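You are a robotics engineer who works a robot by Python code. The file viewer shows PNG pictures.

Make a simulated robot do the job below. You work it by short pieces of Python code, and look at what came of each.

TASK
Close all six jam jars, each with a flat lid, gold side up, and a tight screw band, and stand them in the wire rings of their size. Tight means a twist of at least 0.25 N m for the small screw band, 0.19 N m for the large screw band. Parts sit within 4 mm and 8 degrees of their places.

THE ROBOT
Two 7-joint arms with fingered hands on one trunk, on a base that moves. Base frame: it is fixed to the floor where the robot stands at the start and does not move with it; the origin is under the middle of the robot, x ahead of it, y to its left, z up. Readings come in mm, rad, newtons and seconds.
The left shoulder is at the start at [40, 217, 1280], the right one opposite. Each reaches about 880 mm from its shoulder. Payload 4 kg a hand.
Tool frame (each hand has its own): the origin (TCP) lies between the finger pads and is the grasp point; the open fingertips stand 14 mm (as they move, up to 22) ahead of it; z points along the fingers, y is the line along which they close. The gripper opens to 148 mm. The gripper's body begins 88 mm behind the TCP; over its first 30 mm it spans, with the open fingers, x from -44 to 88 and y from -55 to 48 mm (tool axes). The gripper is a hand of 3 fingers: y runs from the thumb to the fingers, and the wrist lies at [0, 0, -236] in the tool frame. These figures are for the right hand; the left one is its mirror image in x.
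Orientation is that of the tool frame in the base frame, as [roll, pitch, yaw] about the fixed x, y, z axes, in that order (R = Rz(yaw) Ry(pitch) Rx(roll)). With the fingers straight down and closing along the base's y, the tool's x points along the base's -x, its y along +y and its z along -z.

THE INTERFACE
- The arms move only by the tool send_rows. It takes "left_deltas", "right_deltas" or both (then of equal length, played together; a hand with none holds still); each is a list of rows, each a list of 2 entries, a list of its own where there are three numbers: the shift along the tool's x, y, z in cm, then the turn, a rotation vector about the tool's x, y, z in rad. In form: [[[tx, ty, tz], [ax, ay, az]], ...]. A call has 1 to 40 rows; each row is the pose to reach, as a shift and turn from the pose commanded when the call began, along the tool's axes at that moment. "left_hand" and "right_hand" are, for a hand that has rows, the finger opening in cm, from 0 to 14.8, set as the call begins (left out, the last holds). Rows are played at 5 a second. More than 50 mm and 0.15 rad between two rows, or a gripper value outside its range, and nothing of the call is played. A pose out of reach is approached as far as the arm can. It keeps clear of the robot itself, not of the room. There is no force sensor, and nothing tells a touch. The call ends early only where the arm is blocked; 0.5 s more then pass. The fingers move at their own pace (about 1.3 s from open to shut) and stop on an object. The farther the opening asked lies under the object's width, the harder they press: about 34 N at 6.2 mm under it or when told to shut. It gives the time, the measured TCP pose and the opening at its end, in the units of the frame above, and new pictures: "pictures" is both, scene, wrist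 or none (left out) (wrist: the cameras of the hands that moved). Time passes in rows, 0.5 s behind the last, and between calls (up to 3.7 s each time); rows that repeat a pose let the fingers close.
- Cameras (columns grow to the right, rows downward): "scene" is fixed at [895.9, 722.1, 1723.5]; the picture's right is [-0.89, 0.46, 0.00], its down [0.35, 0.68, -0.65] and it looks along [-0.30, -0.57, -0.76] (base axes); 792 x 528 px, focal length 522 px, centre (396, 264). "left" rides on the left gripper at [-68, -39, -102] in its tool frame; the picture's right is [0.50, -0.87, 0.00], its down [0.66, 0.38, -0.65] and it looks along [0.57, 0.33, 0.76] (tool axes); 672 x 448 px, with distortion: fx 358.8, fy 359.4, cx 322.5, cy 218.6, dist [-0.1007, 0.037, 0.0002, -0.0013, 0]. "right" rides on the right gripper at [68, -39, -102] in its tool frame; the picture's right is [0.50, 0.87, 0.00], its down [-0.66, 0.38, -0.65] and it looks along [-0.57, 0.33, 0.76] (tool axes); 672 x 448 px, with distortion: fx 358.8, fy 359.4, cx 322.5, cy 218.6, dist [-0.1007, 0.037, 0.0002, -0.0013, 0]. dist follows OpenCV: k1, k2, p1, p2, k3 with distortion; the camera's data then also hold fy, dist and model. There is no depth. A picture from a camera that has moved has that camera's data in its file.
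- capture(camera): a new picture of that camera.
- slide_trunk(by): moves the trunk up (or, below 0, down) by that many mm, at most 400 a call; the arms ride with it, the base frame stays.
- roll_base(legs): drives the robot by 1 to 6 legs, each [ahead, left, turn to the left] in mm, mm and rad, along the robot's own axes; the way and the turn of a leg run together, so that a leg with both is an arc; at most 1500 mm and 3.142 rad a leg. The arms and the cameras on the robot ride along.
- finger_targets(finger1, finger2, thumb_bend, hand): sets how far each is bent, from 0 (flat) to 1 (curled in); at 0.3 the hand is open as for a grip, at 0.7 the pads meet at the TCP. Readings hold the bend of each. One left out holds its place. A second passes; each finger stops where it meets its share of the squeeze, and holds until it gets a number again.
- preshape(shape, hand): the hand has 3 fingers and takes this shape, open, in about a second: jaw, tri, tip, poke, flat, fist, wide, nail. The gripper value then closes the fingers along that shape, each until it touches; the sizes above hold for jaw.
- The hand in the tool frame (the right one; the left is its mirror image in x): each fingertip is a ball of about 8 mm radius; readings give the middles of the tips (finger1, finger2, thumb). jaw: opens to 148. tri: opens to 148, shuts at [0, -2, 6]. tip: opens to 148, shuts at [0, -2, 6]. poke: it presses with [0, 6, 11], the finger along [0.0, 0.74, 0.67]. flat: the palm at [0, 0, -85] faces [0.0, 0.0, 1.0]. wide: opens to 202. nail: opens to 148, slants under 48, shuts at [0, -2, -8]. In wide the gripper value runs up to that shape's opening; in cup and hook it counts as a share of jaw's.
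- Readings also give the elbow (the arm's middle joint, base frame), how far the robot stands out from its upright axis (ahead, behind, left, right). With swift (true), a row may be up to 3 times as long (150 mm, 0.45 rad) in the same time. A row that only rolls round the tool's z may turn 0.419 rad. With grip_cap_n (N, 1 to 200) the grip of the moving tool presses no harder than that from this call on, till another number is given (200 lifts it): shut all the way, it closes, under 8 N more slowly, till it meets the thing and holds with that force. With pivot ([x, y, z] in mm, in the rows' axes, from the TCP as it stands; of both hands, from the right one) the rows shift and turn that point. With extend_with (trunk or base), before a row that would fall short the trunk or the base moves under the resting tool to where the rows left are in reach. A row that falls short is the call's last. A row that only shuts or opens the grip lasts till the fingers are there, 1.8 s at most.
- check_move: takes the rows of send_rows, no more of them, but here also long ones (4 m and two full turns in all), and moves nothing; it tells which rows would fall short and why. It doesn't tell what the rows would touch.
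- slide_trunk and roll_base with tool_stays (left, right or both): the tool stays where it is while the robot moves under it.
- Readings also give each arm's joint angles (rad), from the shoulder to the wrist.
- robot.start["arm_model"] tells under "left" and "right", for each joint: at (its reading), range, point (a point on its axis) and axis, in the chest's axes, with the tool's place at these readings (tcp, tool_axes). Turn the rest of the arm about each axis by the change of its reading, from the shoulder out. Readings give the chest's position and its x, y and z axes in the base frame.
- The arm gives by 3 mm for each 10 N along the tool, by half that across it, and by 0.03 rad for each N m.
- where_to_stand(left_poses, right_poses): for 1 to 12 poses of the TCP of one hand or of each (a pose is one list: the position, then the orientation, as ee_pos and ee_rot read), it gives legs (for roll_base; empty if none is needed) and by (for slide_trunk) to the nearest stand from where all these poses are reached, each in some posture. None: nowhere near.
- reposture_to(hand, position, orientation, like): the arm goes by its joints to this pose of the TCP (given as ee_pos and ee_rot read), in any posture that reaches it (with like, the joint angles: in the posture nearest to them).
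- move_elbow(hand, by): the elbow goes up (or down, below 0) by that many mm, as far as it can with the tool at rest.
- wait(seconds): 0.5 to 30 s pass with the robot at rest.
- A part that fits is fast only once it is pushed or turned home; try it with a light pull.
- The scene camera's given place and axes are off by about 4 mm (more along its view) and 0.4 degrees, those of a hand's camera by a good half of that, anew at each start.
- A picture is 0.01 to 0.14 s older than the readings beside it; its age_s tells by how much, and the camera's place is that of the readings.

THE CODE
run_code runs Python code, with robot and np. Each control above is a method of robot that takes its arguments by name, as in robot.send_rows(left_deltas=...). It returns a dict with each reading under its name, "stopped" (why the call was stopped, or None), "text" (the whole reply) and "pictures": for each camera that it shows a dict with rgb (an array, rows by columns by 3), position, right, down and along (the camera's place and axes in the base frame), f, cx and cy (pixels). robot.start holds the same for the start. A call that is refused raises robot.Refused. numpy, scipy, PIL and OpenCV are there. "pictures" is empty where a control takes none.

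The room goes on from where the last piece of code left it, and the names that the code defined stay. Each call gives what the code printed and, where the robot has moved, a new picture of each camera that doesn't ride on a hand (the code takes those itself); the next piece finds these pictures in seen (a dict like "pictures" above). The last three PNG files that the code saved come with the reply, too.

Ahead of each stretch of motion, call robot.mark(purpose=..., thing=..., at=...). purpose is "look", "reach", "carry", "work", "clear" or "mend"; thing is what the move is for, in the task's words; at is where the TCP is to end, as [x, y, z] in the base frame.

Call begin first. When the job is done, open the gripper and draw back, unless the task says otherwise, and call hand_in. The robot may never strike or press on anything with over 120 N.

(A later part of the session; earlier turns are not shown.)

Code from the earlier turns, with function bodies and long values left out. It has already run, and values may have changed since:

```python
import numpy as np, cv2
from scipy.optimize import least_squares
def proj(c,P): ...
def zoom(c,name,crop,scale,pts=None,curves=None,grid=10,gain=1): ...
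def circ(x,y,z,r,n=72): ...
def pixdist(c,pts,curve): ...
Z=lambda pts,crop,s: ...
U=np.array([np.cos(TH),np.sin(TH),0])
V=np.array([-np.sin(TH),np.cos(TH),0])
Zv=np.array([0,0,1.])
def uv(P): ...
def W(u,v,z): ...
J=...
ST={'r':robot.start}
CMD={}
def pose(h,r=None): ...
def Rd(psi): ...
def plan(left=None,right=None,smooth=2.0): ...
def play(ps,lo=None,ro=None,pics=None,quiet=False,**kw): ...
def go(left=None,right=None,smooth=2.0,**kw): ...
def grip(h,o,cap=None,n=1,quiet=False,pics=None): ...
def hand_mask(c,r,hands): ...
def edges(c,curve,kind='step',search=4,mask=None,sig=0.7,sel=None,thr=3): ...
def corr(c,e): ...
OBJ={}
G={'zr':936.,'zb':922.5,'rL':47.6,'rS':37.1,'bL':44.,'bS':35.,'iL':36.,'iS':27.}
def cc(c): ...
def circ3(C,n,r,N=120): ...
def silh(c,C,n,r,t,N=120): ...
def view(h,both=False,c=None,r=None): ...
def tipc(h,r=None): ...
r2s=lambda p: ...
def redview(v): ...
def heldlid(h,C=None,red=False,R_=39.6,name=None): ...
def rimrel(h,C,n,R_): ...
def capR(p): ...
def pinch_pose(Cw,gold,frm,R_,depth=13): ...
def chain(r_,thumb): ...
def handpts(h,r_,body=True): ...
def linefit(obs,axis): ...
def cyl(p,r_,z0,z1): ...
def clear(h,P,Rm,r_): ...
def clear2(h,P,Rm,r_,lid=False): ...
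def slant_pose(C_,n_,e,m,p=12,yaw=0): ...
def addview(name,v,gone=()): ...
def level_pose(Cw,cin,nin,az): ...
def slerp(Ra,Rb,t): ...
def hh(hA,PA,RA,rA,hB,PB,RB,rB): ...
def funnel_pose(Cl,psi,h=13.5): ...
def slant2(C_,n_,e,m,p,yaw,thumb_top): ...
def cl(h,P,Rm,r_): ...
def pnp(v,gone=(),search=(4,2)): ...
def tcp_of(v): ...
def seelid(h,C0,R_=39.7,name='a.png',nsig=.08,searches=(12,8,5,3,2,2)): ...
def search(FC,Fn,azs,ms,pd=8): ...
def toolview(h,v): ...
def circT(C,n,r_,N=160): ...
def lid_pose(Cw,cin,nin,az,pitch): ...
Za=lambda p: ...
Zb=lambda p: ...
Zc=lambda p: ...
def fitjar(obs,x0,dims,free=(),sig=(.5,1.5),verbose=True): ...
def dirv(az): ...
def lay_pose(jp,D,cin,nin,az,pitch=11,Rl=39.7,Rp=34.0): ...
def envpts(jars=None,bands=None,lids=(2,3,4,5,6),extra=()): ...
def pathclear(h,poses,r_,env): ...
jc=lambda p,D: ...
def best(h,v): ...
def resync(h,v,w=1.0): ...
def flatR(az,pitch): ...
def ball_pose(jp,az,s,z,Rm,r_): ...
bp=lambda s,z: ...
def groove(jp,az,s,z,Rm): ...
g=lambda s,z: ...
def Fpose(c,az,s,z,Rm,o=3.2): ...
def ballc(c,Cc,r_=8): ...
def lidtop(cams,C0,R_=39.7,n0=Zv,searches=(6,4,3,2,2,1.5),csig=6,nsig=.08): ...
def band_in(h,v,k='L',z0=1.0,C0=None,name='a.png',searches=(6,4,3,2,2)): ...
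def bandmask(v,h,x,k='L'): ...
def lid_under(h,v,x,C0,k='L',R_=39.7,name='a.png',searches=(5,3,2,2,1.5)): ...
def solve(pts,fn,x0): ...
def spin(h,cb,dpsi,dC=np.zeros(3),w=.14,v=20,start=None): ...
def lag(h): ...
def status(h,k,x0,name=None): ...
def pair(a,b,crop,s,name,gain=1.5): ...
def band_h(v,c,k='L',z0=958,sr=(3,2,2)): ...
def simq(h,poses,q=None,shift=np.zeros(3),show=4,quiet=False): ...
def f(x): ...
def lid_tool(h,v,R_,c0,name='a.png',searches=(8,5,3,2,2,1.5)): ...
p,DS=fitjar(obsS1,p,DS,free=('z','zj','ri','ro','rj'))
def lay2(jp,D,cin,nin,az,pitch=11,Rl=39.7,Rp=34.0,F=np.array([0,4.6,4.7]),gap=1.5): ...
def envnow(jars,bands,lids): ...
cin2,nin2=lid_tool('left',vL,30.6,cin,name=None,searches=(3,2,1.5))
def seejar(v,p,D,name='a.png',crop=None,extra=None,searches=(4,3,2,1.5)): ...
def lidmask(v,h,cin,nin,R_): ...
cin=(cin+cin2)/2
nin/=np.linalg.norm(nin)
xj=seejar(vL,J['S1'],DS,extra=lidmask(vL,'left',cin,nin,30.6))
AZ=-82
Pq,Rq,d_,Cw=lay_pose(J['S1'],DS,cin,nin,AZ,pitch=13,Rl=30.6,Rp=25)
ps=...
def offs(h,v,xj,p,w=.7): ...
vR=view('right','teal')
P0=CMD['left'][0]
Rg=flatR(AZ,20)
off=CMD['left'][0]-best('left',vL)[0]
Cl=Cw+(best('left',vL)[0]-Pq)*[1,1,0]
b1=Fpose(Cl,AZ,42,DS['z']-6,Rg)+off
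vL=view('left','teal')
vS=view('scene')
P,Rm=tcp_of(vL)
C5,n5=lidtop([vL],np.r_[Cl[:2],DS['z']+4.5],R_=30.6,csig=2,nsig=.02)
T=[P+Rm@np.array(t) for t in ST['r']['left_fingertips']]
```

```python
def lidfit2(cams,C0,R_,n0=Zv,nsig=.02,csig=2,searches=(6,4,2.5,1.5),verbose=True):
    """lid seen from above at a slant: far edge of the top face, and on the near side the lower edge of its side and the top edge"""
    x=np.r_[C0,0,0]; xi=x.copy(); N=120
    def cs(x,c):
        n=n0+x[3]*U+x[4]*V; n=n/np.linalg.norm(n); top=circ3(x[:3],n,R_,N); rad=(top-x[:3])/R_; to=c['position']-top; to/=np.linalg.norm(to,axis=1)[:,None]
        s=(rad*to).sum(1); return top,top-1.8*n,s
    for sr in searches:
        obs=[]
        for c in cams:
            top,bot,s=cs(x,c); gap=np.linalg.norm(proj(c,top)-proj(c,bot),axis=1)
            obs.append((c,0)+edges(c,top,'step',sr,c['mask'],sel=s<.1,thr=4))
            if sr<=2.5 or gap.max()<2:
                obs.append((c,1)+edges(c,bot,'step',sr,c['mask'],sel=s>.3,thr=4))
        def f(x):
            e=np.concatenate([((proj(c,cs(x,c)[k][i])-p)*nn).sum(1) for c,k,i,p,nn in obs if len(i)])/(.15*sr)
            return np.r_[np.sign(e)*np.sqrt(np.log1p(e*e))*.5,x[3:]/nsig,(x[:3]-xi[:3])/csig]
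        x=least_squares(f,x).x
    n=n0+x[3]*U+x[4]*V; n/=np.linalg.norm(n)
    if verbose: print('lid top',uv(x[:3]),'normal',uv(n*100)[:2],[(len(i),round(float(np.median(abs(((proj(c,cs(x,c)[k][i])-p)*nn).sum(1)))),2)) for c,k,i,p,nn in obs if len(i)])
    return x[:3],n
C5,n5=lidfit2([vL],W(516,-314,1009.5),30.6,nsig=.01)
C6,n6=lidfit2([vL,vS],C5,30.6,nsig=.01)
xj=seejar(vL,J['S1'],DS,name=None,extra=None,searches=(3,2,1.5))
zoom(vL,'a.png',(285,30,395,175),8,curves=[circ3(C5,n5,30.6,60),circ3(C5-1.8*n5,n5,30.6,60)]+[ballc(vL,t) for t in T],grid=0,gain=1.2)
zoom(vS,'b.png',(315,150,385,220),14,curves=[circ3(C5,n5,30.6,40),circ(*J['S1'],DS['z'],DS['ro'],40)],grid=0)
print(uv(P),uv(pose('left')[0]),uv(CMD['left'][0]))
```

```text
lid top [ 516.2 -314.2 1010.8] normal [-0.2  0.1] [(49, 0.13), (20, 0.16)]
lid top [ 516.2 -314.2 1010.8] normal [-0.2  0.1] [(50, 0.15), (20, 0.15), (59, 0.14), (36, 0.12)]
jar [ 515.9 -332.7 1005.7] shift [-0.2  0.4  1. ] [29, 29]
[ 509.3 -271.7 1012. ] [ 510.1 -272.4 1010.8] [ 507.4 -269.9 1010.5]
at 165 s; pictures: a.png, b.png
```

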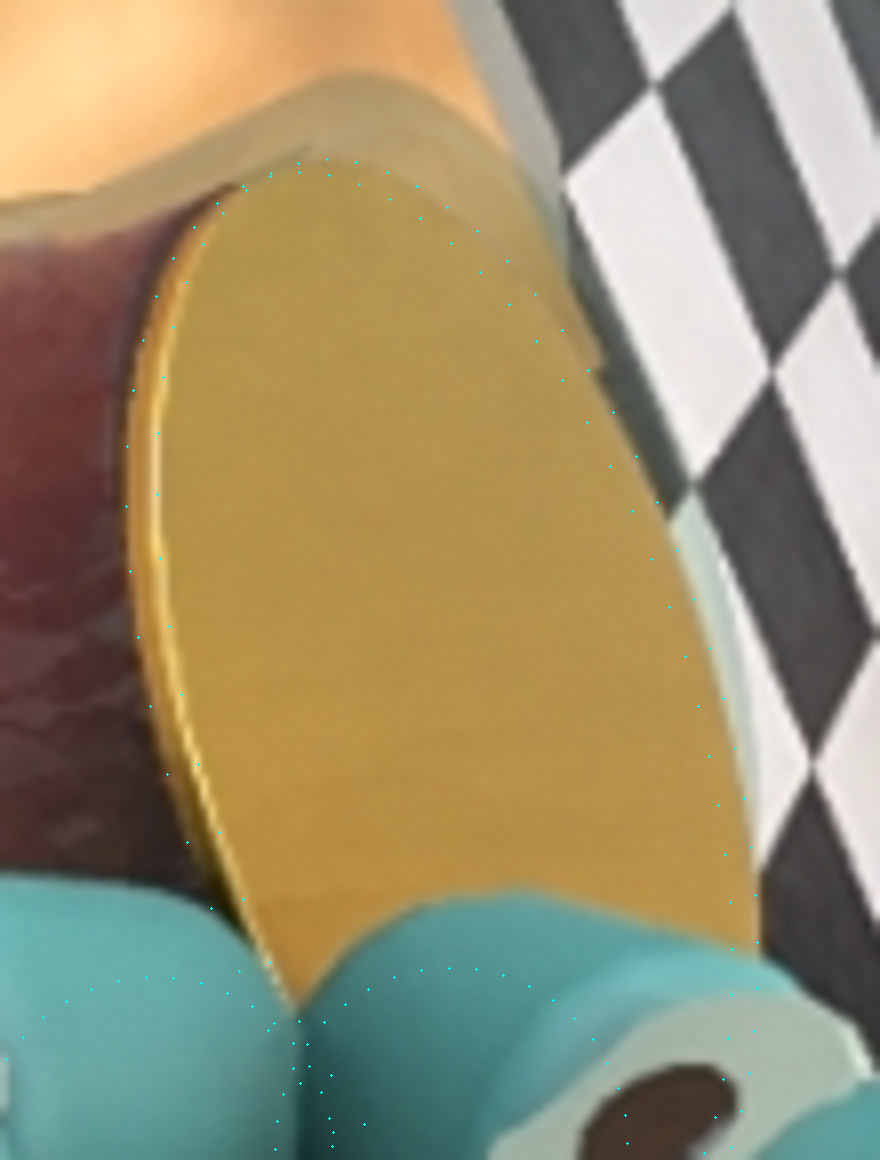

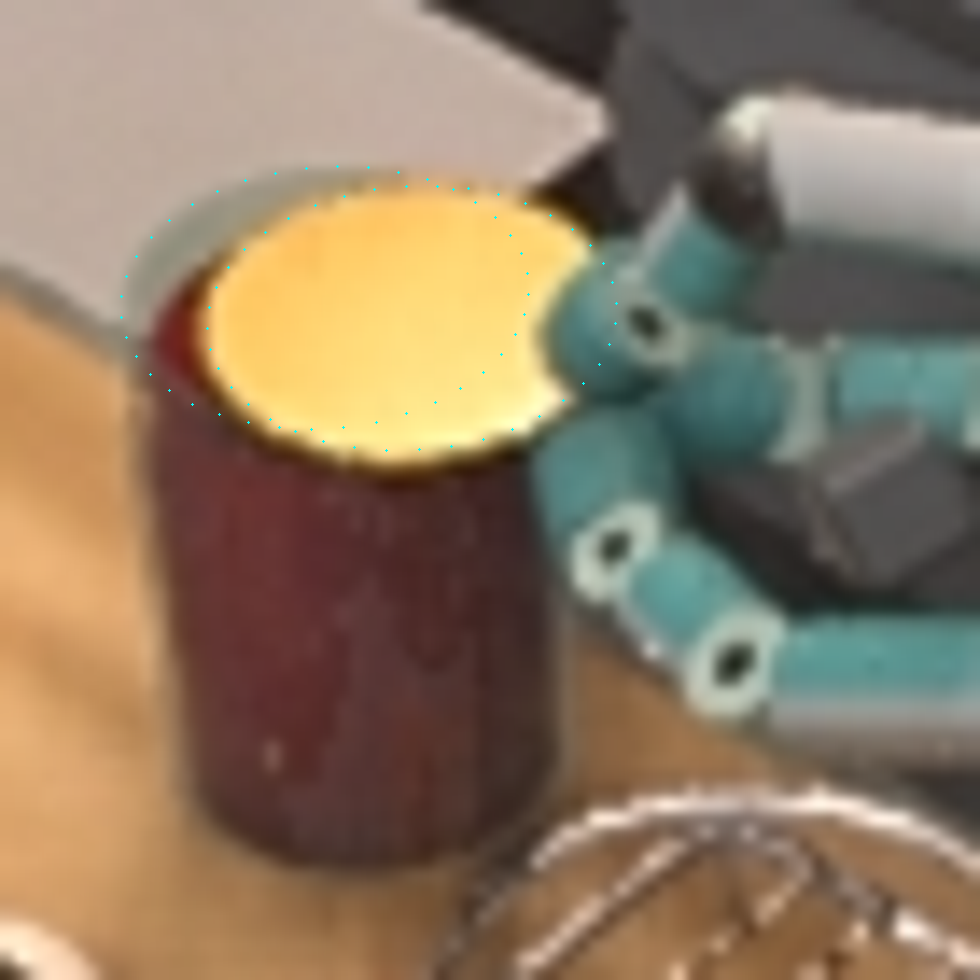

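```python
def tipsw(h,v): 
    P,Rm=tcp_of(v); return [P+Rm@np.array(t) for t in ST['r'][h+'_fingertips']]
def push_plan(h,v,C,jx,R_,stop_d,low=1.2):
    """relative waypoints: line the tips up behind the lid, push till it is stop_d short of the jar's axis"""
    T=tipsw(h,v); F=(T[0]+T[1])/2; e=np.r_[jx[:2]-C[:2],0]; d=np.linalg.norm(e); e/=d
    half=np.linalg.norm((T[0]-T[1])[:2])/2; s=np.sqrt((R_+7.6)**2-half**2)
    mid=(F+T[2])/2; lat=np.cross(Zv,e); dl=-((mid-C)@lat)*lat           # sideways shift onto the push line
    ahead=(C-F)@e-s; dz=C[2]-(T[2][2]-7.7)
    print('d %.1f push az %.1f side %.1f gap %.1f thumb below top %.1f'%(d,np.degrees(np.arctan2(e@V,e@U)),dl@lat,ahead,dz))
    P0,Rm=CMD[h]; a=P0+dl+e*ahead+Zv*dz
    return [(P0+dl*.8+Zv*(dz+.4)+e*min(ahead-2,0),Rm,3,.1),(a+Zv*.4,Rm,2.5,.1),(a+e*min(3,d-stop_d)+Zv*.3,Rm,2.5,.1),(a+e*min(6.5,d-stop_d)-Zv*low,Rm,2.5,.1),(a+e*(d-stop_d)-Zv*low,Rm,2.5,.1)],e
wp,e=push_plan('left',vL,C5,xj,30.6,7)
r=go(left=wp,smooth=1.0)
def after_push(h,C0,R_,k,D):
    global vL,vS
    vL=view(h,'teal'); vS=view('scene')
    C,n=lidfit2([vL],C0,R_,nsig=.06,csig=2.5,searches=(8,6,4,2.5,2,1.5))
    T=tipsw(h,vL); print('tips',[uv(t).tolist() for t in T],'lid off',uv(C-np.r_[J[k],D['z']]))
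    q=proj(vL,circ3(C,n,R_)); crop=(int(q[:,0].min())-60,max(0,int(q[:,1].min())-25),int(q[:,0].max())+25,int(q[:,1].max())+10)
    zoom(vL,'a.png',crop,1000/(crop[3]-crop[1]),curves=[circ3(C,n,R_,60),circ(*J[k],D['zj'],D['rj'],60)],grid=0,gain=1.2)
    q=proj(vS,np.r_[J[k],D['z']])[0].astype(int); zoom(vS,'b.png',(q[0]-35,q[1]-25,q[0]+35,q[1]+45),12,curves=[circ3(C,n,R_,40),circ(*J[k],D['z'],D['ro'],40)],grid=0)
    return C,n
C7,n7=after_push('left',np.r_[J['S1'],1010]-e*7,30.6,'S1',DS)
```

```text
d 18.5 push az -90.8 side 6.5 gap 1.8 thumb below top 0.8
t 167.1 stopped None chest z 1283.9
  left uvz [ 515.  -286.1 1011.3] z-axis [ 0.132 -0.931 -0.339] psi 0.135 open 3.3  err(uvz) [ 1.3 -2.8  1.2] rot(tool) [ 0.0029 -0.0016  0.0016]
     q [0.801, 1.007, -1.323, 2.197, -1.454, 0.408, -0.951] elbow [ 349.   177.7 1137.2] tips [[-8.9, 4.7, 6.4], [7.7, 4.8, 6.1], [0.4, -10.9, 5.7]]
lid top [ 515.9 -326.7 1012.2] normal [12.9  0. ] [(25, 0.37), (16, 0.27)]
tips [[523.4, -287.2, 1005.2], [506.9, -289.2, 1005.1], [514.8, -293.1, 1020.1]] lid off [-0.2  6.4  7.4]
at 167 s; pictures: scene, a.png, b.png
```

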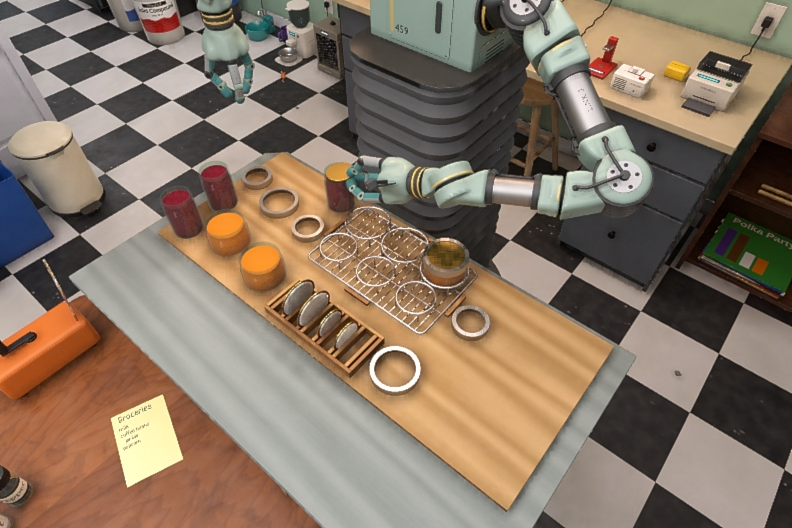

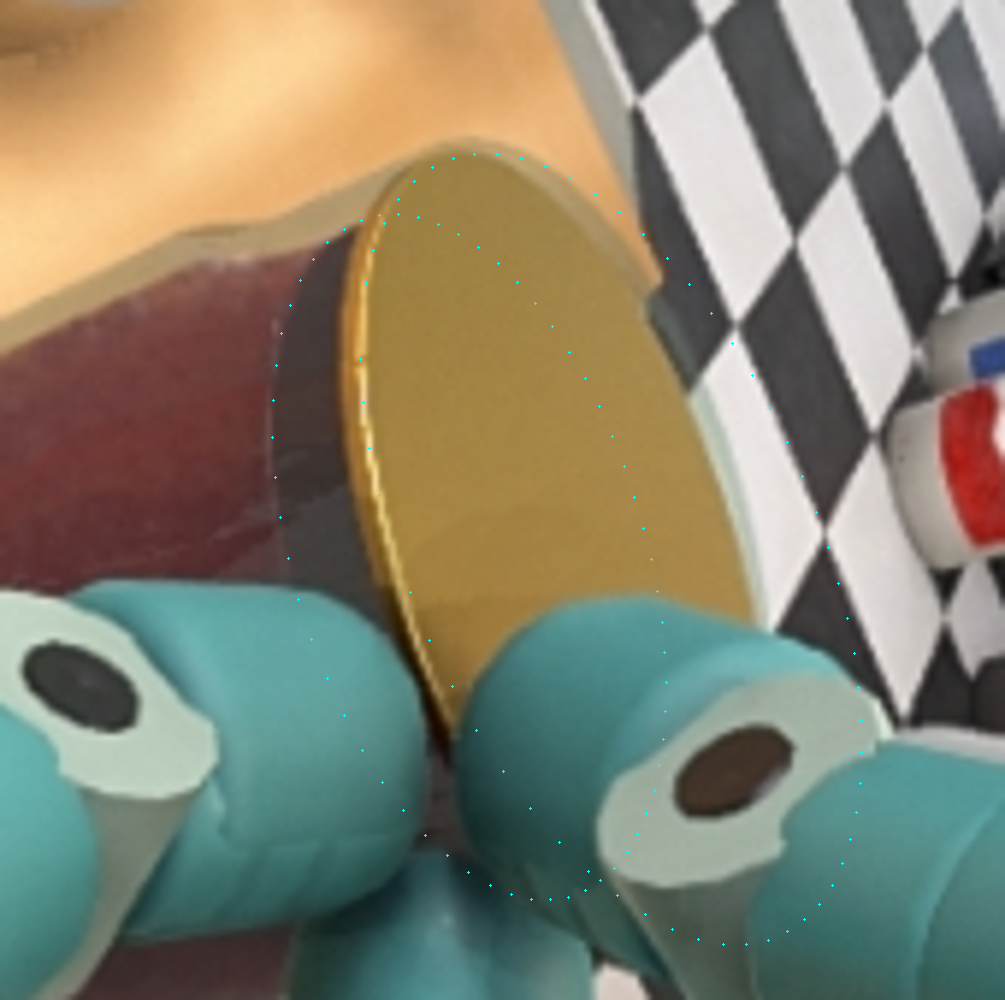

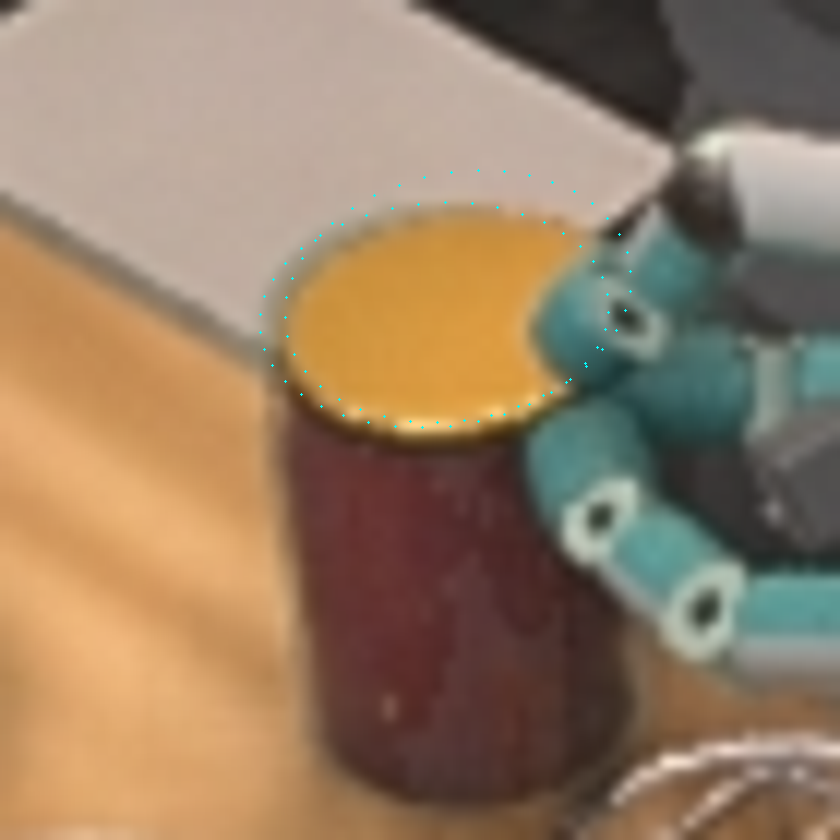

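```python
def lidmulti(cams,k,D,R_,guesses,e):
    res=[]
    for d,tl,dz in guesses:
        C0=np.r_[J[k],D['z']+dz]-e*d; n0=Zv*np.cos(tl)+e*np.sin(tl)
        C,n=lidfit2(cams,C0,R_,n0=n0,nsig=.04,csig=2,searches=(4,2.5,2,1.5),verbose=False)
        c=cams[0]; top=circ3(C,n,R_,120); rad=(top-C)/R_; to=c['position']-top; to/=np.linalg.norm(to,axis=1)[:,None]; s=(rad*to).sum(1); sc=0
        for cur,sel in ((top,None),(top-1.8*n,s>.3)):
            i,p,nn=edges(c,cur,'step',1.5,c['mask'],sel=sel,thr=4)
            if len(i): sc+=np.sum(1/(1+(((proj(c,cur[i])-p)*nn).sum(1)/.4)**2))
        res.append((sc,C,n))
    res.sort(key=lambda x:-x[0])
    for sc,C,n in res[:3]: print(round(sc,1),'off',uv(C-np.r_[J[k],D['z']]),'normal',uv(n*100)[:2])
    return res[0][1:]
C7,n7=lidmulti([vL,vS],'S1',DS,30.6,[(d,tl,dz) for d in (4,6,8) for tl,dz in ((.06,4),(.1,4),(.14,4))],e)
q=proj(vL,circ3(C7,n7,30.6)); crop=(int(q[:,0].min())-60,max(0,int(q[:,1].min())-25),int(q[:,0].max())+25,int(q[:,1].max())+10)
zoom(vL,'a.png',crop,1000/(crop[3]-crop[1]),curves=[circ3(C7,n7,30.6,60),circ(*J['S1'],DS['z']+.5,DS['ro'],60)],grid=0,gain=1.2)
ee=-e-(-e@n7)*n7; print('near edge top',uv(C7+30.6*ee/np.linalg.norm(ee)))
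```

```text
52.6 off [-0.   3.1  2.1] normal [ 1.8 -8.1]
51.9 off [0.3 4.  3.2] normal [-0.1 -3.1]
51.0 off [0.1 2.8 2.1] normal [ 2.3 -8.7]
near edge top [ 516.6 -299.6 1009.3]
at 167 s; pictures: a.png
```

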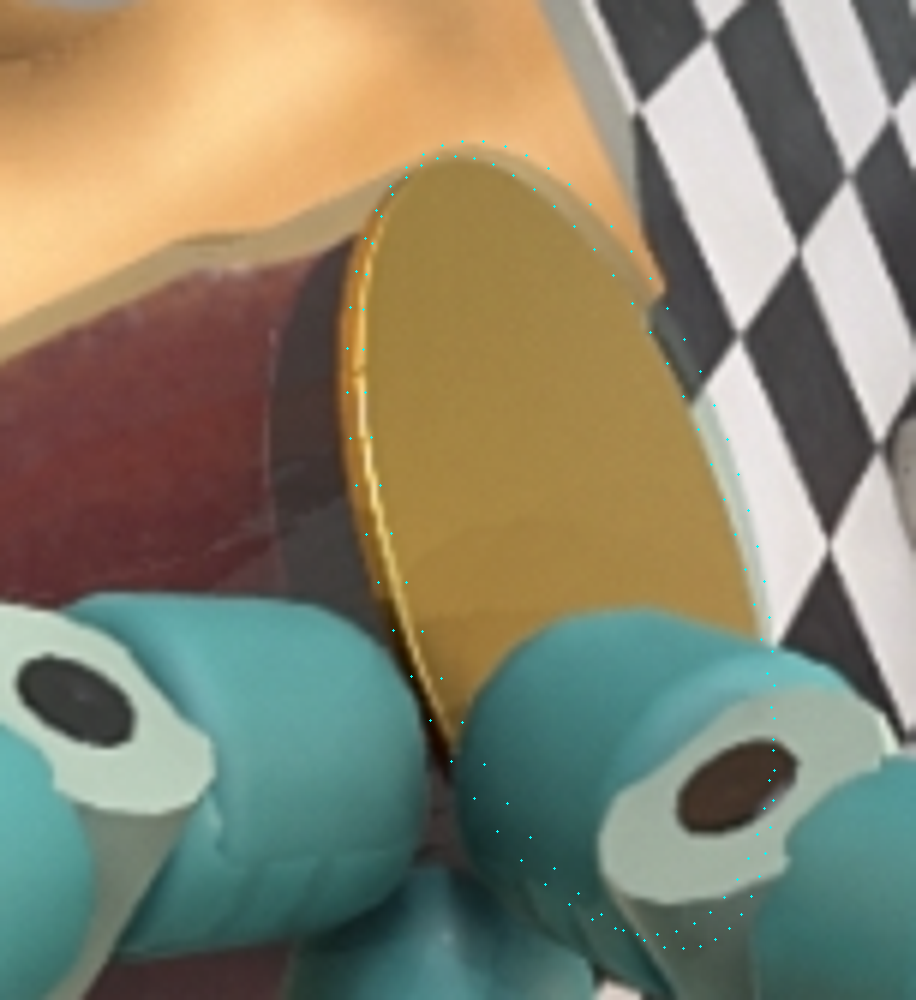

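```python
zoom(vL,'a.png',(270,25,390,175),9,grid=0,gain=1.3)
```

```text
at 167 s; pictures: a.png
```

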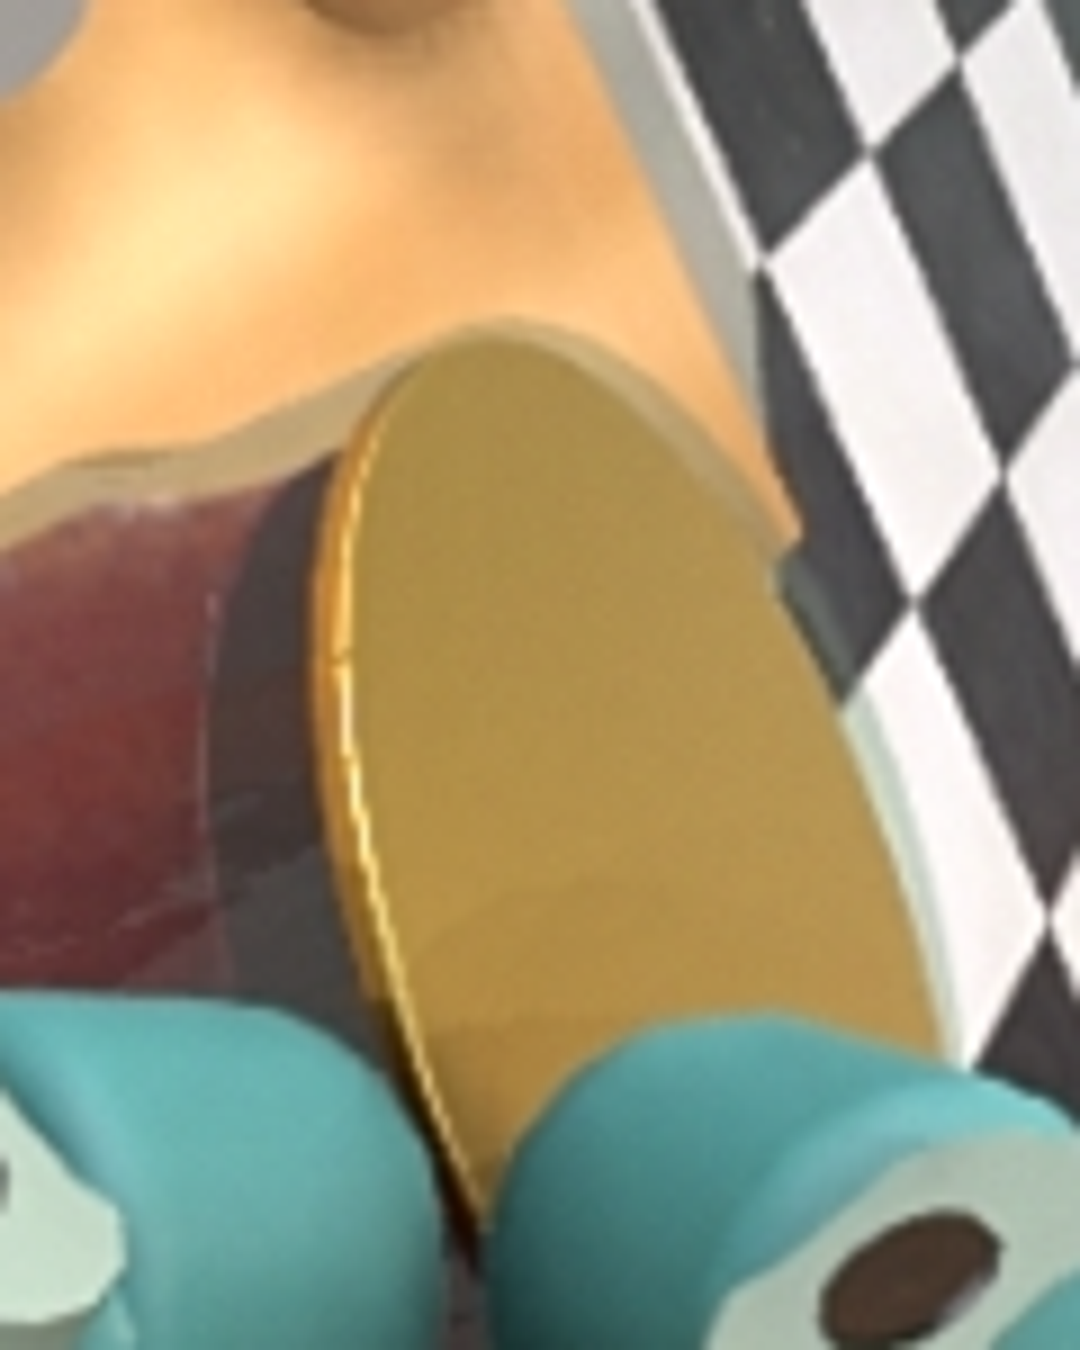

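```python
def lidman(v,top,bot,C0,R_,n0=Zv):
    def cs(x):
        n=n0+x[3]*U+x[4]*V; n=n/np.linalg.norm(n); return circ3(x[:3],n,R_,180),n
    def f(x):
        t,n=cs(x); return np.r_[pixdist(v,top,t)/.3,pixdist(v,bot,t-1.8*n)/.3,(x[:3]-C0)/4]
    s=least_squares(f,np.r_[C0,0,0]); n=cs(s.x)[1]; print('lid top',uv(s.x[:3]),'normal',uv(n*100)[:2],'rms',np.round(np.sqrt(np.mean(s.fun[:-3]**2))*.3,2)); return s.x[:3],n
crop=(270,25)
top=Z([(385,425),(360,510),(349,600),(349,680),(362,800),(387,920),(422,1050),(460,1160),(490,1222),(440,350),(500,333),(560,353),(630,410),(710,500),(780,598),(840,710),(890,840),(925,960),(943,1050)],crop,9)
bot=Z([(340,455),(317,540),(309,630),(312,720),(325,830),(350,940),(385,1050),(440,1190)],crop,9)
C7,n7=lidman(vL,top,bot,np.r_[J['S1'],1008.5]-e*5,30.6)
ro_=Z([(450,328),(510,316),(580,335),(660,395),(740,490),(810,595),(870,700),(915,820),(945,940),(962,1050)],crop,9)
jm=Z([(290,485),(240,545),(213,620),(203,720),(203,820),(215,920)],crop,9)
pj,dj=fitjar([(vL,'o',ro_),(vL,'j',jm)],J['S1'],DS,free=(),sig=(1,.1))
ee=-e-(-e@n7)*n7; print('near edge top',uv(C7+30.6*ee/np.linalg.norm(ee)),'off',uv(C7[:2]-pj))
```

```text
lid top [ 516.7 -324.6 1009.4] normal [ 0.1 -8.1] rms 0.3
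[ 516.8 -329.4] {} rms px 0.4 [[-1.6, 0.1, 0.7]]
near edge top [ 517.1 -294.1 1011.9] off [-0.1  4.8]
at 167 s; pictures: none, as the robot has not moved
```

```python
P0,Rm=CMD['left']; T=tipsw('left',vL); F=(T[0]+T[1])/2
pj2=(np.r_[J['S1'],0]*.75+np.r_[pj,0]*.25); go_=(pj2-F)@e-37.9; print(round(go_,1))
side=U*0.8
r=go(left=[(P0-e*1.2-Zv*2.9+side,Rm,1.6,.1),(P0+e*(go_+.3)-Zv*3.0+side,Rm,2,.1),(P0+e*(go_+.3)-Zv*3.8+side,Rm,1.5,.1)],smooth=1.0)
C7,n7=after_push('left',np.r_[J['S1'],1007.3],30.6,'S1',DS)
```

```text
6.0
t 169.0 stopped None chest z 1283.9
  left uvz [ 514.8 -291.2 1007.3] z-axis [ 0.132 -0.931 -0.339] psi 0.135 open 3.2  err(uvz) [ 0.4 -1.6  1. ] rot(tool) [ 0.0029 -0.0016  0.0016]
     q [0.803, 0.99, -1.335, 2.189, -1.482, 0.4, -0.927] elbow [ 353.1  175.4 1134.8] tips [[-8.9, 4.7, 6.4], [7.7, 4.8, 6.1], [0.4, -10.9, 5.7]]
lid top [ 518.5 -333.7 1008. ] normal [ 0.6 -0.7] [(40, 0.14), (19, 0.14)]
tips [[525.3, -293.2, 1000.2], [508.8, -295.2, 1000.2], [516.7, -299.0, 1015.1]] lid off [ 2.4 -0.5  3.2]
at 169 s; pictures: scene, a.png, b.png
```

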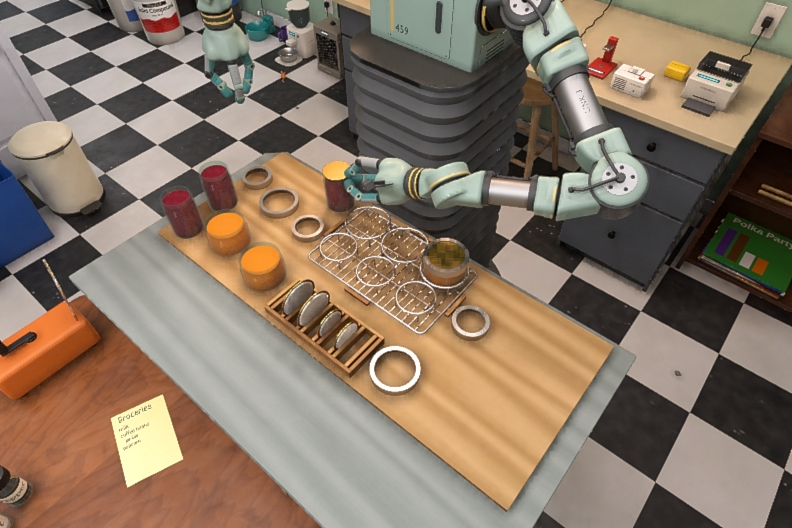

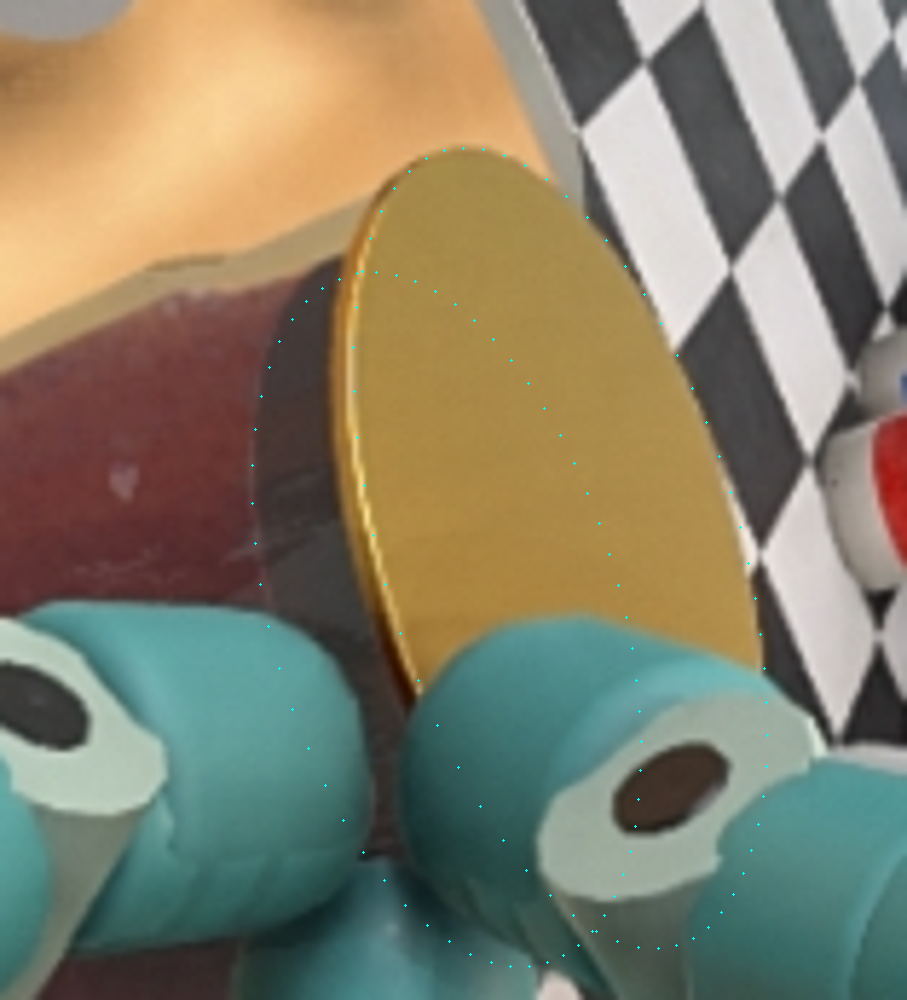

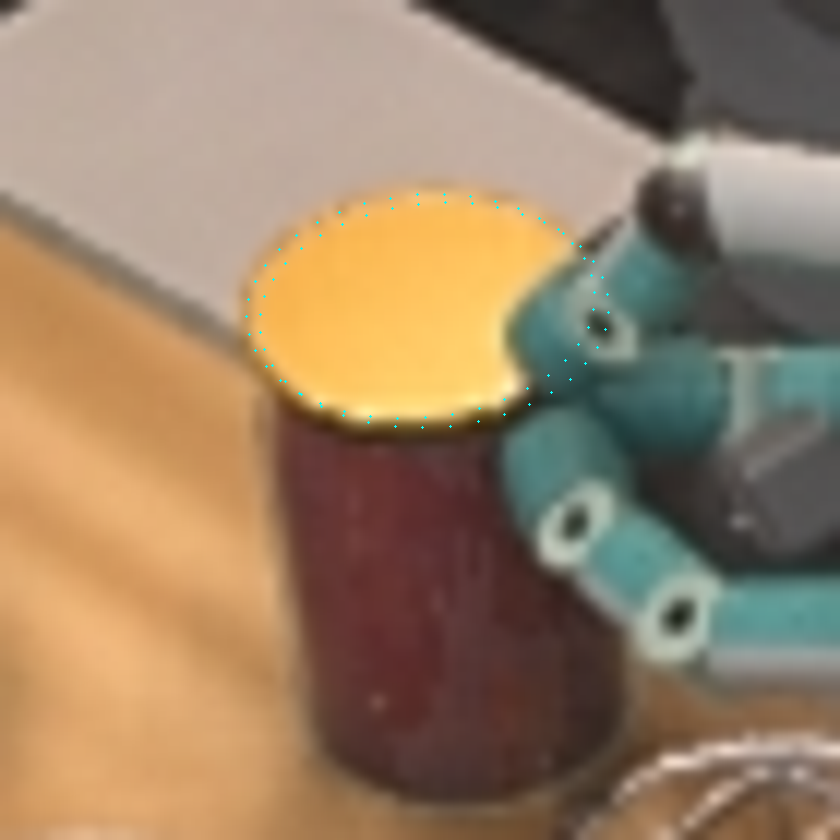

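```python
zoom(vL,'a.png',(160,20,400,190),6.5,grid=0,gain=1.3)
vR=view('right','teal'); zoom(vR,'b.png',(400,255,470,400),8,grid=0,gain=1.6)
```

```text
at 169 s; pictures: a.png, b.png
```

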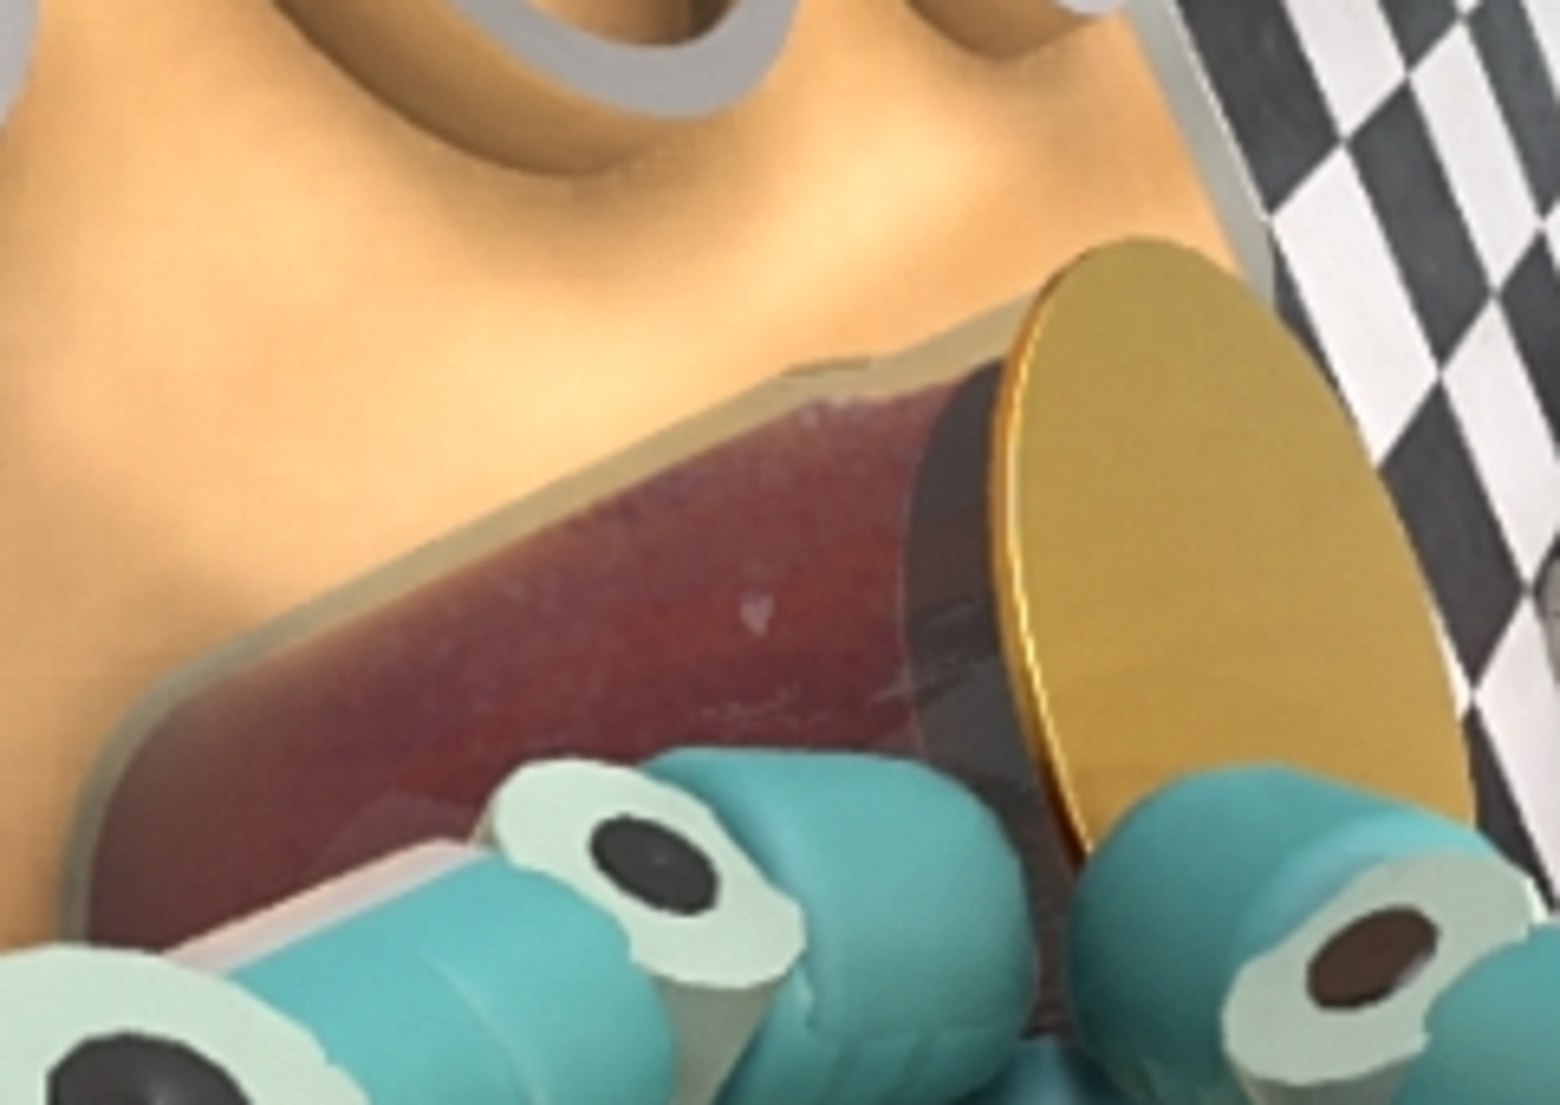

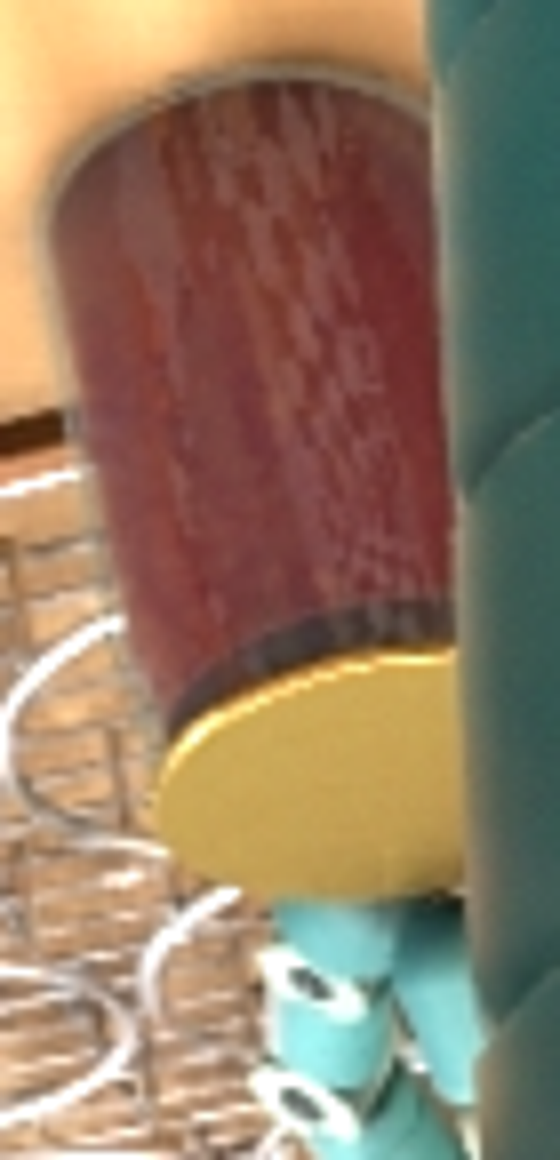

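```python
crop=(160,20)
topL=Z([(1045,305),(1020,390),(1008,480),(1012,570),(1032,680),(1065,790),(1088,850),(1085,255),(1140,235),(1200,255),(1275,320),(1340,400),(1385,485),(1430,600),(1460,710),(1476,810)],crop,6.5)
botL=Z([(1005,365),(992,430),(988,500),(993,580),(1008,680),(1035,780),(1065,850)],crop,6.5)
jamL=Z([(965,378),(935,420),(912,480),(902,560),(905,650),(920,745)],crop,6.5)
crop=(400,255)
topR=Z([(175,765),(220,722),(290,682),(370,660),(440,655),(157,810),(175,855),(230,888),(310,900),(400,897),(450,888)],crop,8)
botR=Z([(190,730),(250,688),(320,658),(400,642),(445,642)],crop,8)
jamR=Z([(175,705),(215,665),(280,628),(350,605),(430,595)],crop,8)
def joint(obs,jp0,C0,D,R_):
    cams=[o[0] for o in obs]
    def f(x):
        n=Zv+x[5]*U+x[6]*V; n/=np.linalg.norm(n); t=circ3(x[2:5],n,R_,180); out=[]
        for i,(c,tp,bt,jm) in enumerate(obs):
            e=x[7+3*i:10+3*i]; ci=corr(c,np.r_[e,0,0,0])
            out+=[pixdist(ci,tp,t)/.3,pixdist(ci,bt,t-1.8*n)/.3,pixdist(ci,jm,circ(x[0],x[1],D['zj'],D['rj'],180))/.35,e/1.2]
        return np.concatenate(out)
    s=least_squares(f,np.r_[jp0,C0,0,0,np.zeros(3*len(obs))],loss='soft_l1'); x=s.x
    cov=np.linalg.inv(s.jac.T@s.jac); A=np.zeros((3,len(x))); A[0,[0,2]]=-1,1; A[1,[1,3]]=-1,1; A[2,4]=1
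    print('jar',uv(x[:2]),'lid off',uv(x[2:5]-np.r_[x[:2],D['z']]),'+-',np.round(np.sqrt(np.diag(A@cov@A.T)),1),'normal',np.round(x[5:7]*100,1),'cam',np.round(x[7:],1),'rms',np.round(np.sqrt(np.mean(s.fun**2))*.3,2))
    return x
x=joint([(vL,topL,botL,jamL),(vR,topR,botR,jamR)],J['S1'],C7,DS,30.6)
```

```text
jar [ 517.1 -334.2] lid off [ 0.7 -0.3  1.7] +- [0.2 0.3 0.2] normal [ 0.4 -1.4] cam [-0.3 -0.8  4.2  0.6  1.3  0.5] rms 0.33
at 169 s; pictures: none, as the robot has not moved
```

```python
J['S1']=W(516.8,-333.8,0)[:2]
b=OBJ['bS3']; P0,R0_=CMD['left']; Rb=Rd(np.radians(60))
wp=[('hold',.5),(P0-dirv(AZ)*22+Zv*10,R0_,10,.1),(np.r_[b,1035]-V*70,slerp(R0_,Rb,.8),32,.13),(np.r_[b,1005],Rb,28,.13),(np.r_[b,965],Rb,18,.13)]
ps=plan(left=wp,smooth=2.0)
env=envnow(['S1','S2','S3','L1','L2'],['L1','L2','S1','S2','S3'],(2,3,4,5))
print(len(ps['left']),pathclear('left',ps['left'][3:],51,env),pathclear('left',ps['left'][5:],51,env)); simq('left',ps['left'],show=4)
robot.mark(purpose='reach',thing='small screw band',at=list(np.r_[b,925]))
r=play(ps,lo=86)
vL=view('left','teal'); vv,e=pnp(vL,gone=('bL3','rL3')); print(np.round(e,1),uv(tcp_of(vL)[0]),uv(tcp_of(vv)[0]),tipc('left'))
zoom(vv,'a.png',(0,0,672,448),2,curves=[circ(*b,924.3,34.5),circ(*b,924.3,26.5),circ(*b,909,34.5)],grid=0)
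```

```text
20 (20.8, 6, 17, [578.0, -54.0, 978.0]) (20.8, 4, 17, [578.0, -54.0, 978.0])
0 [ 0.8   0.99 -1.32  2.17 -1.45  0.41 -0.96] [ 350.8  171.9 1132.5] 0.001
4 [ 0.86  1.11 -1.32  2.21 -1.45  0.48 -0.89] [ 331.   197.8 1167.7] 0.0
8 [ 1.15  1.26 -1.38  2.19 -1.74  0.9  -0.47] [ 313.4  222.2 1234. ] 0.0
12 [ 1.4   1.22 -1.46  1.97 -1.95  1.48 -0.44] [ 334.7  216.5 1263.1] 0.0
16 [ 1.47  1.16 -1.61  1.76 -2.17  1.74 -0.47] [ 357.   205.8 1267.1] 0.002
19 [ 1.4   1.14 -1.61  1.73 -2.17  1.66 -0.43] [ 360.3  203.  1253.8] 0.0
t 174.4 stopped None chest z 1286.0
  left uvz [603.6  73.  965.8] z-axis [ 0.001 -0.    -1.   ] psi 1.047 open 85.6  err(uvz) [ 0.5 -2.3  0.8] rot(tool) [0.0006 0.     0.0006]
     q [1.379, 1.15, -1.576, 1.756, -2.196, 1.684, -0.422] elbow [ 356.2  205.1 1251.9] tips [[-44.6, 25.2, 5.7], [44.0, 25.1, 7.0], [0.1, -50.8, 5.9]]
[-0.3  0.6  0.3 -0.6 -0.2 -0. ] [604.5  73.3 965.5] [603.7  73.2 965.6] (array([-0.3,  0.1]), 50.9, 6.2)
at 174 s; pictures: scene, a.png
```

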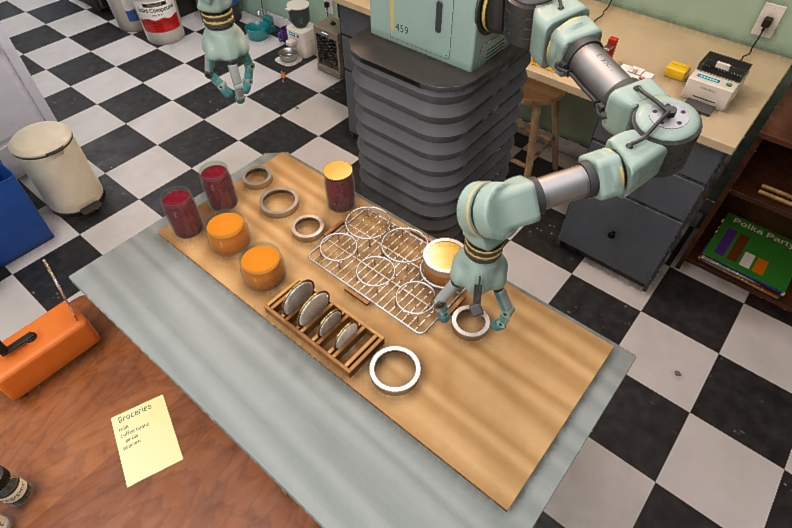

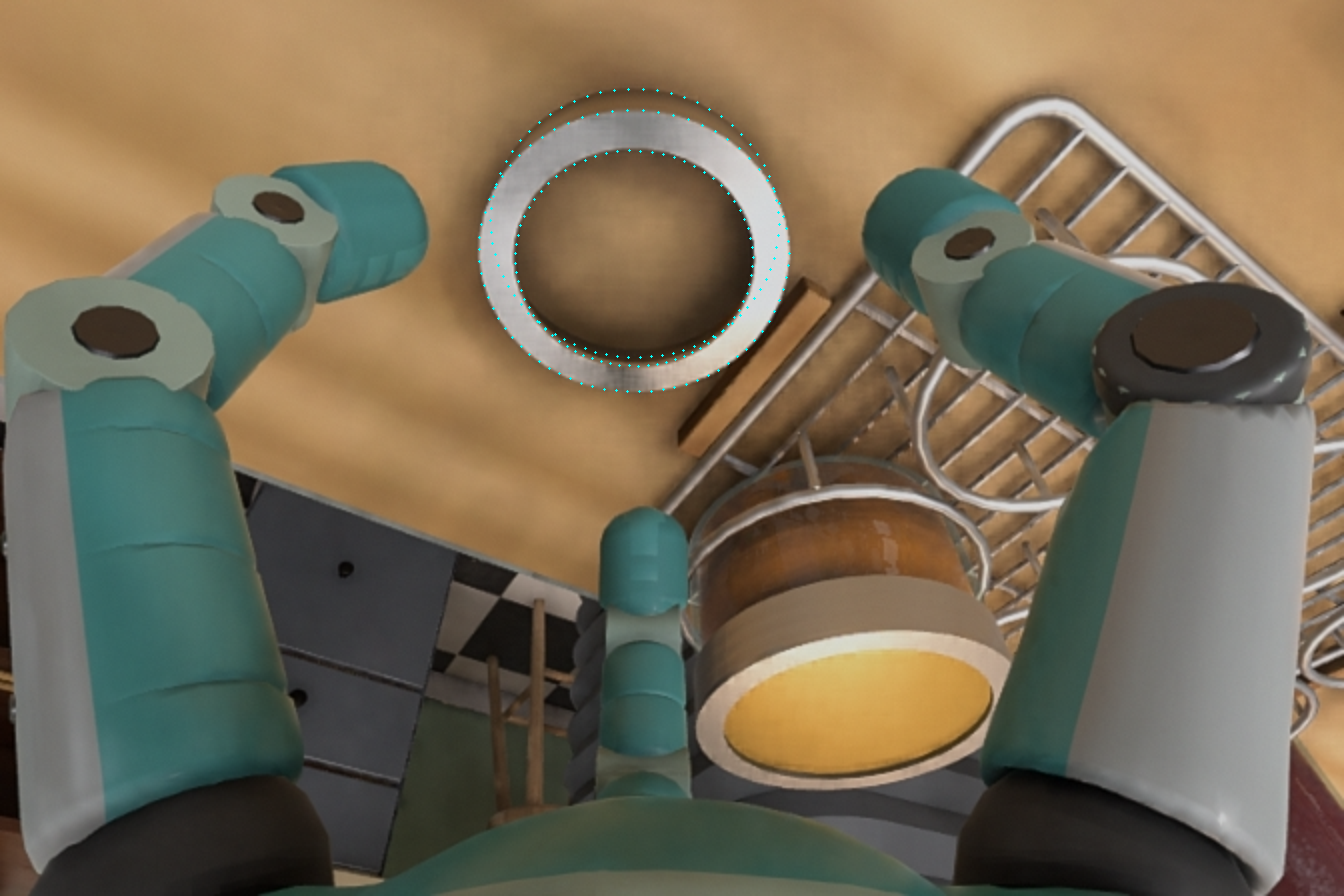

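```python
G['bS']=34.1
off=CMD['left'][0]-(tcp_of(vv)[0]*.6+pose('left')[0]*.4); print(uv(off))
Pb=np.r_[b,925.5]+off
r=go(left=[(Pb+Zv*10,Rb,12,.1),(Pb,Rb,5,.1)],smooth=1.5,quiet=True)
r=grip('left',60,20,n=2)
print(tipc('left'))
vL=view('left','teal'); tc=tipc('left')[0]; xb=band_in('left',vL,'S',C0=[tc[0],tc[1],-.5])
```

```text
[-0.6  2.2 -0.7]
t 178.0 stopped None chest z 1286.0
  left uvz [604.3  75.8 926.5] z-axis [ 0.002 -0.001 -1.   ] psi 1.047 open 62.8  err(uvz) [ 1.9 -1.7  1.7] rot(tool) [0.0026 0.     0.0006]
     q [1.288, 1.131, -1.576, 1.709, -2.199, 1.581, -0.396] elbow [ 362.6  203.7 1234.6] tips [[-33.2, 19.0, 5.9], [33.6, 20.2, 5.5], [0.3, -39.4, 5.4]]
(array([ 0.6, -0.4]), 39.0, 5.6)
band top in tool [-0.7 -0.1 -1. ] tilt [-0.003  0.004] [(95, 0.22), (114, 0.23)]
at 178 s; pictures: scene, a.png
```

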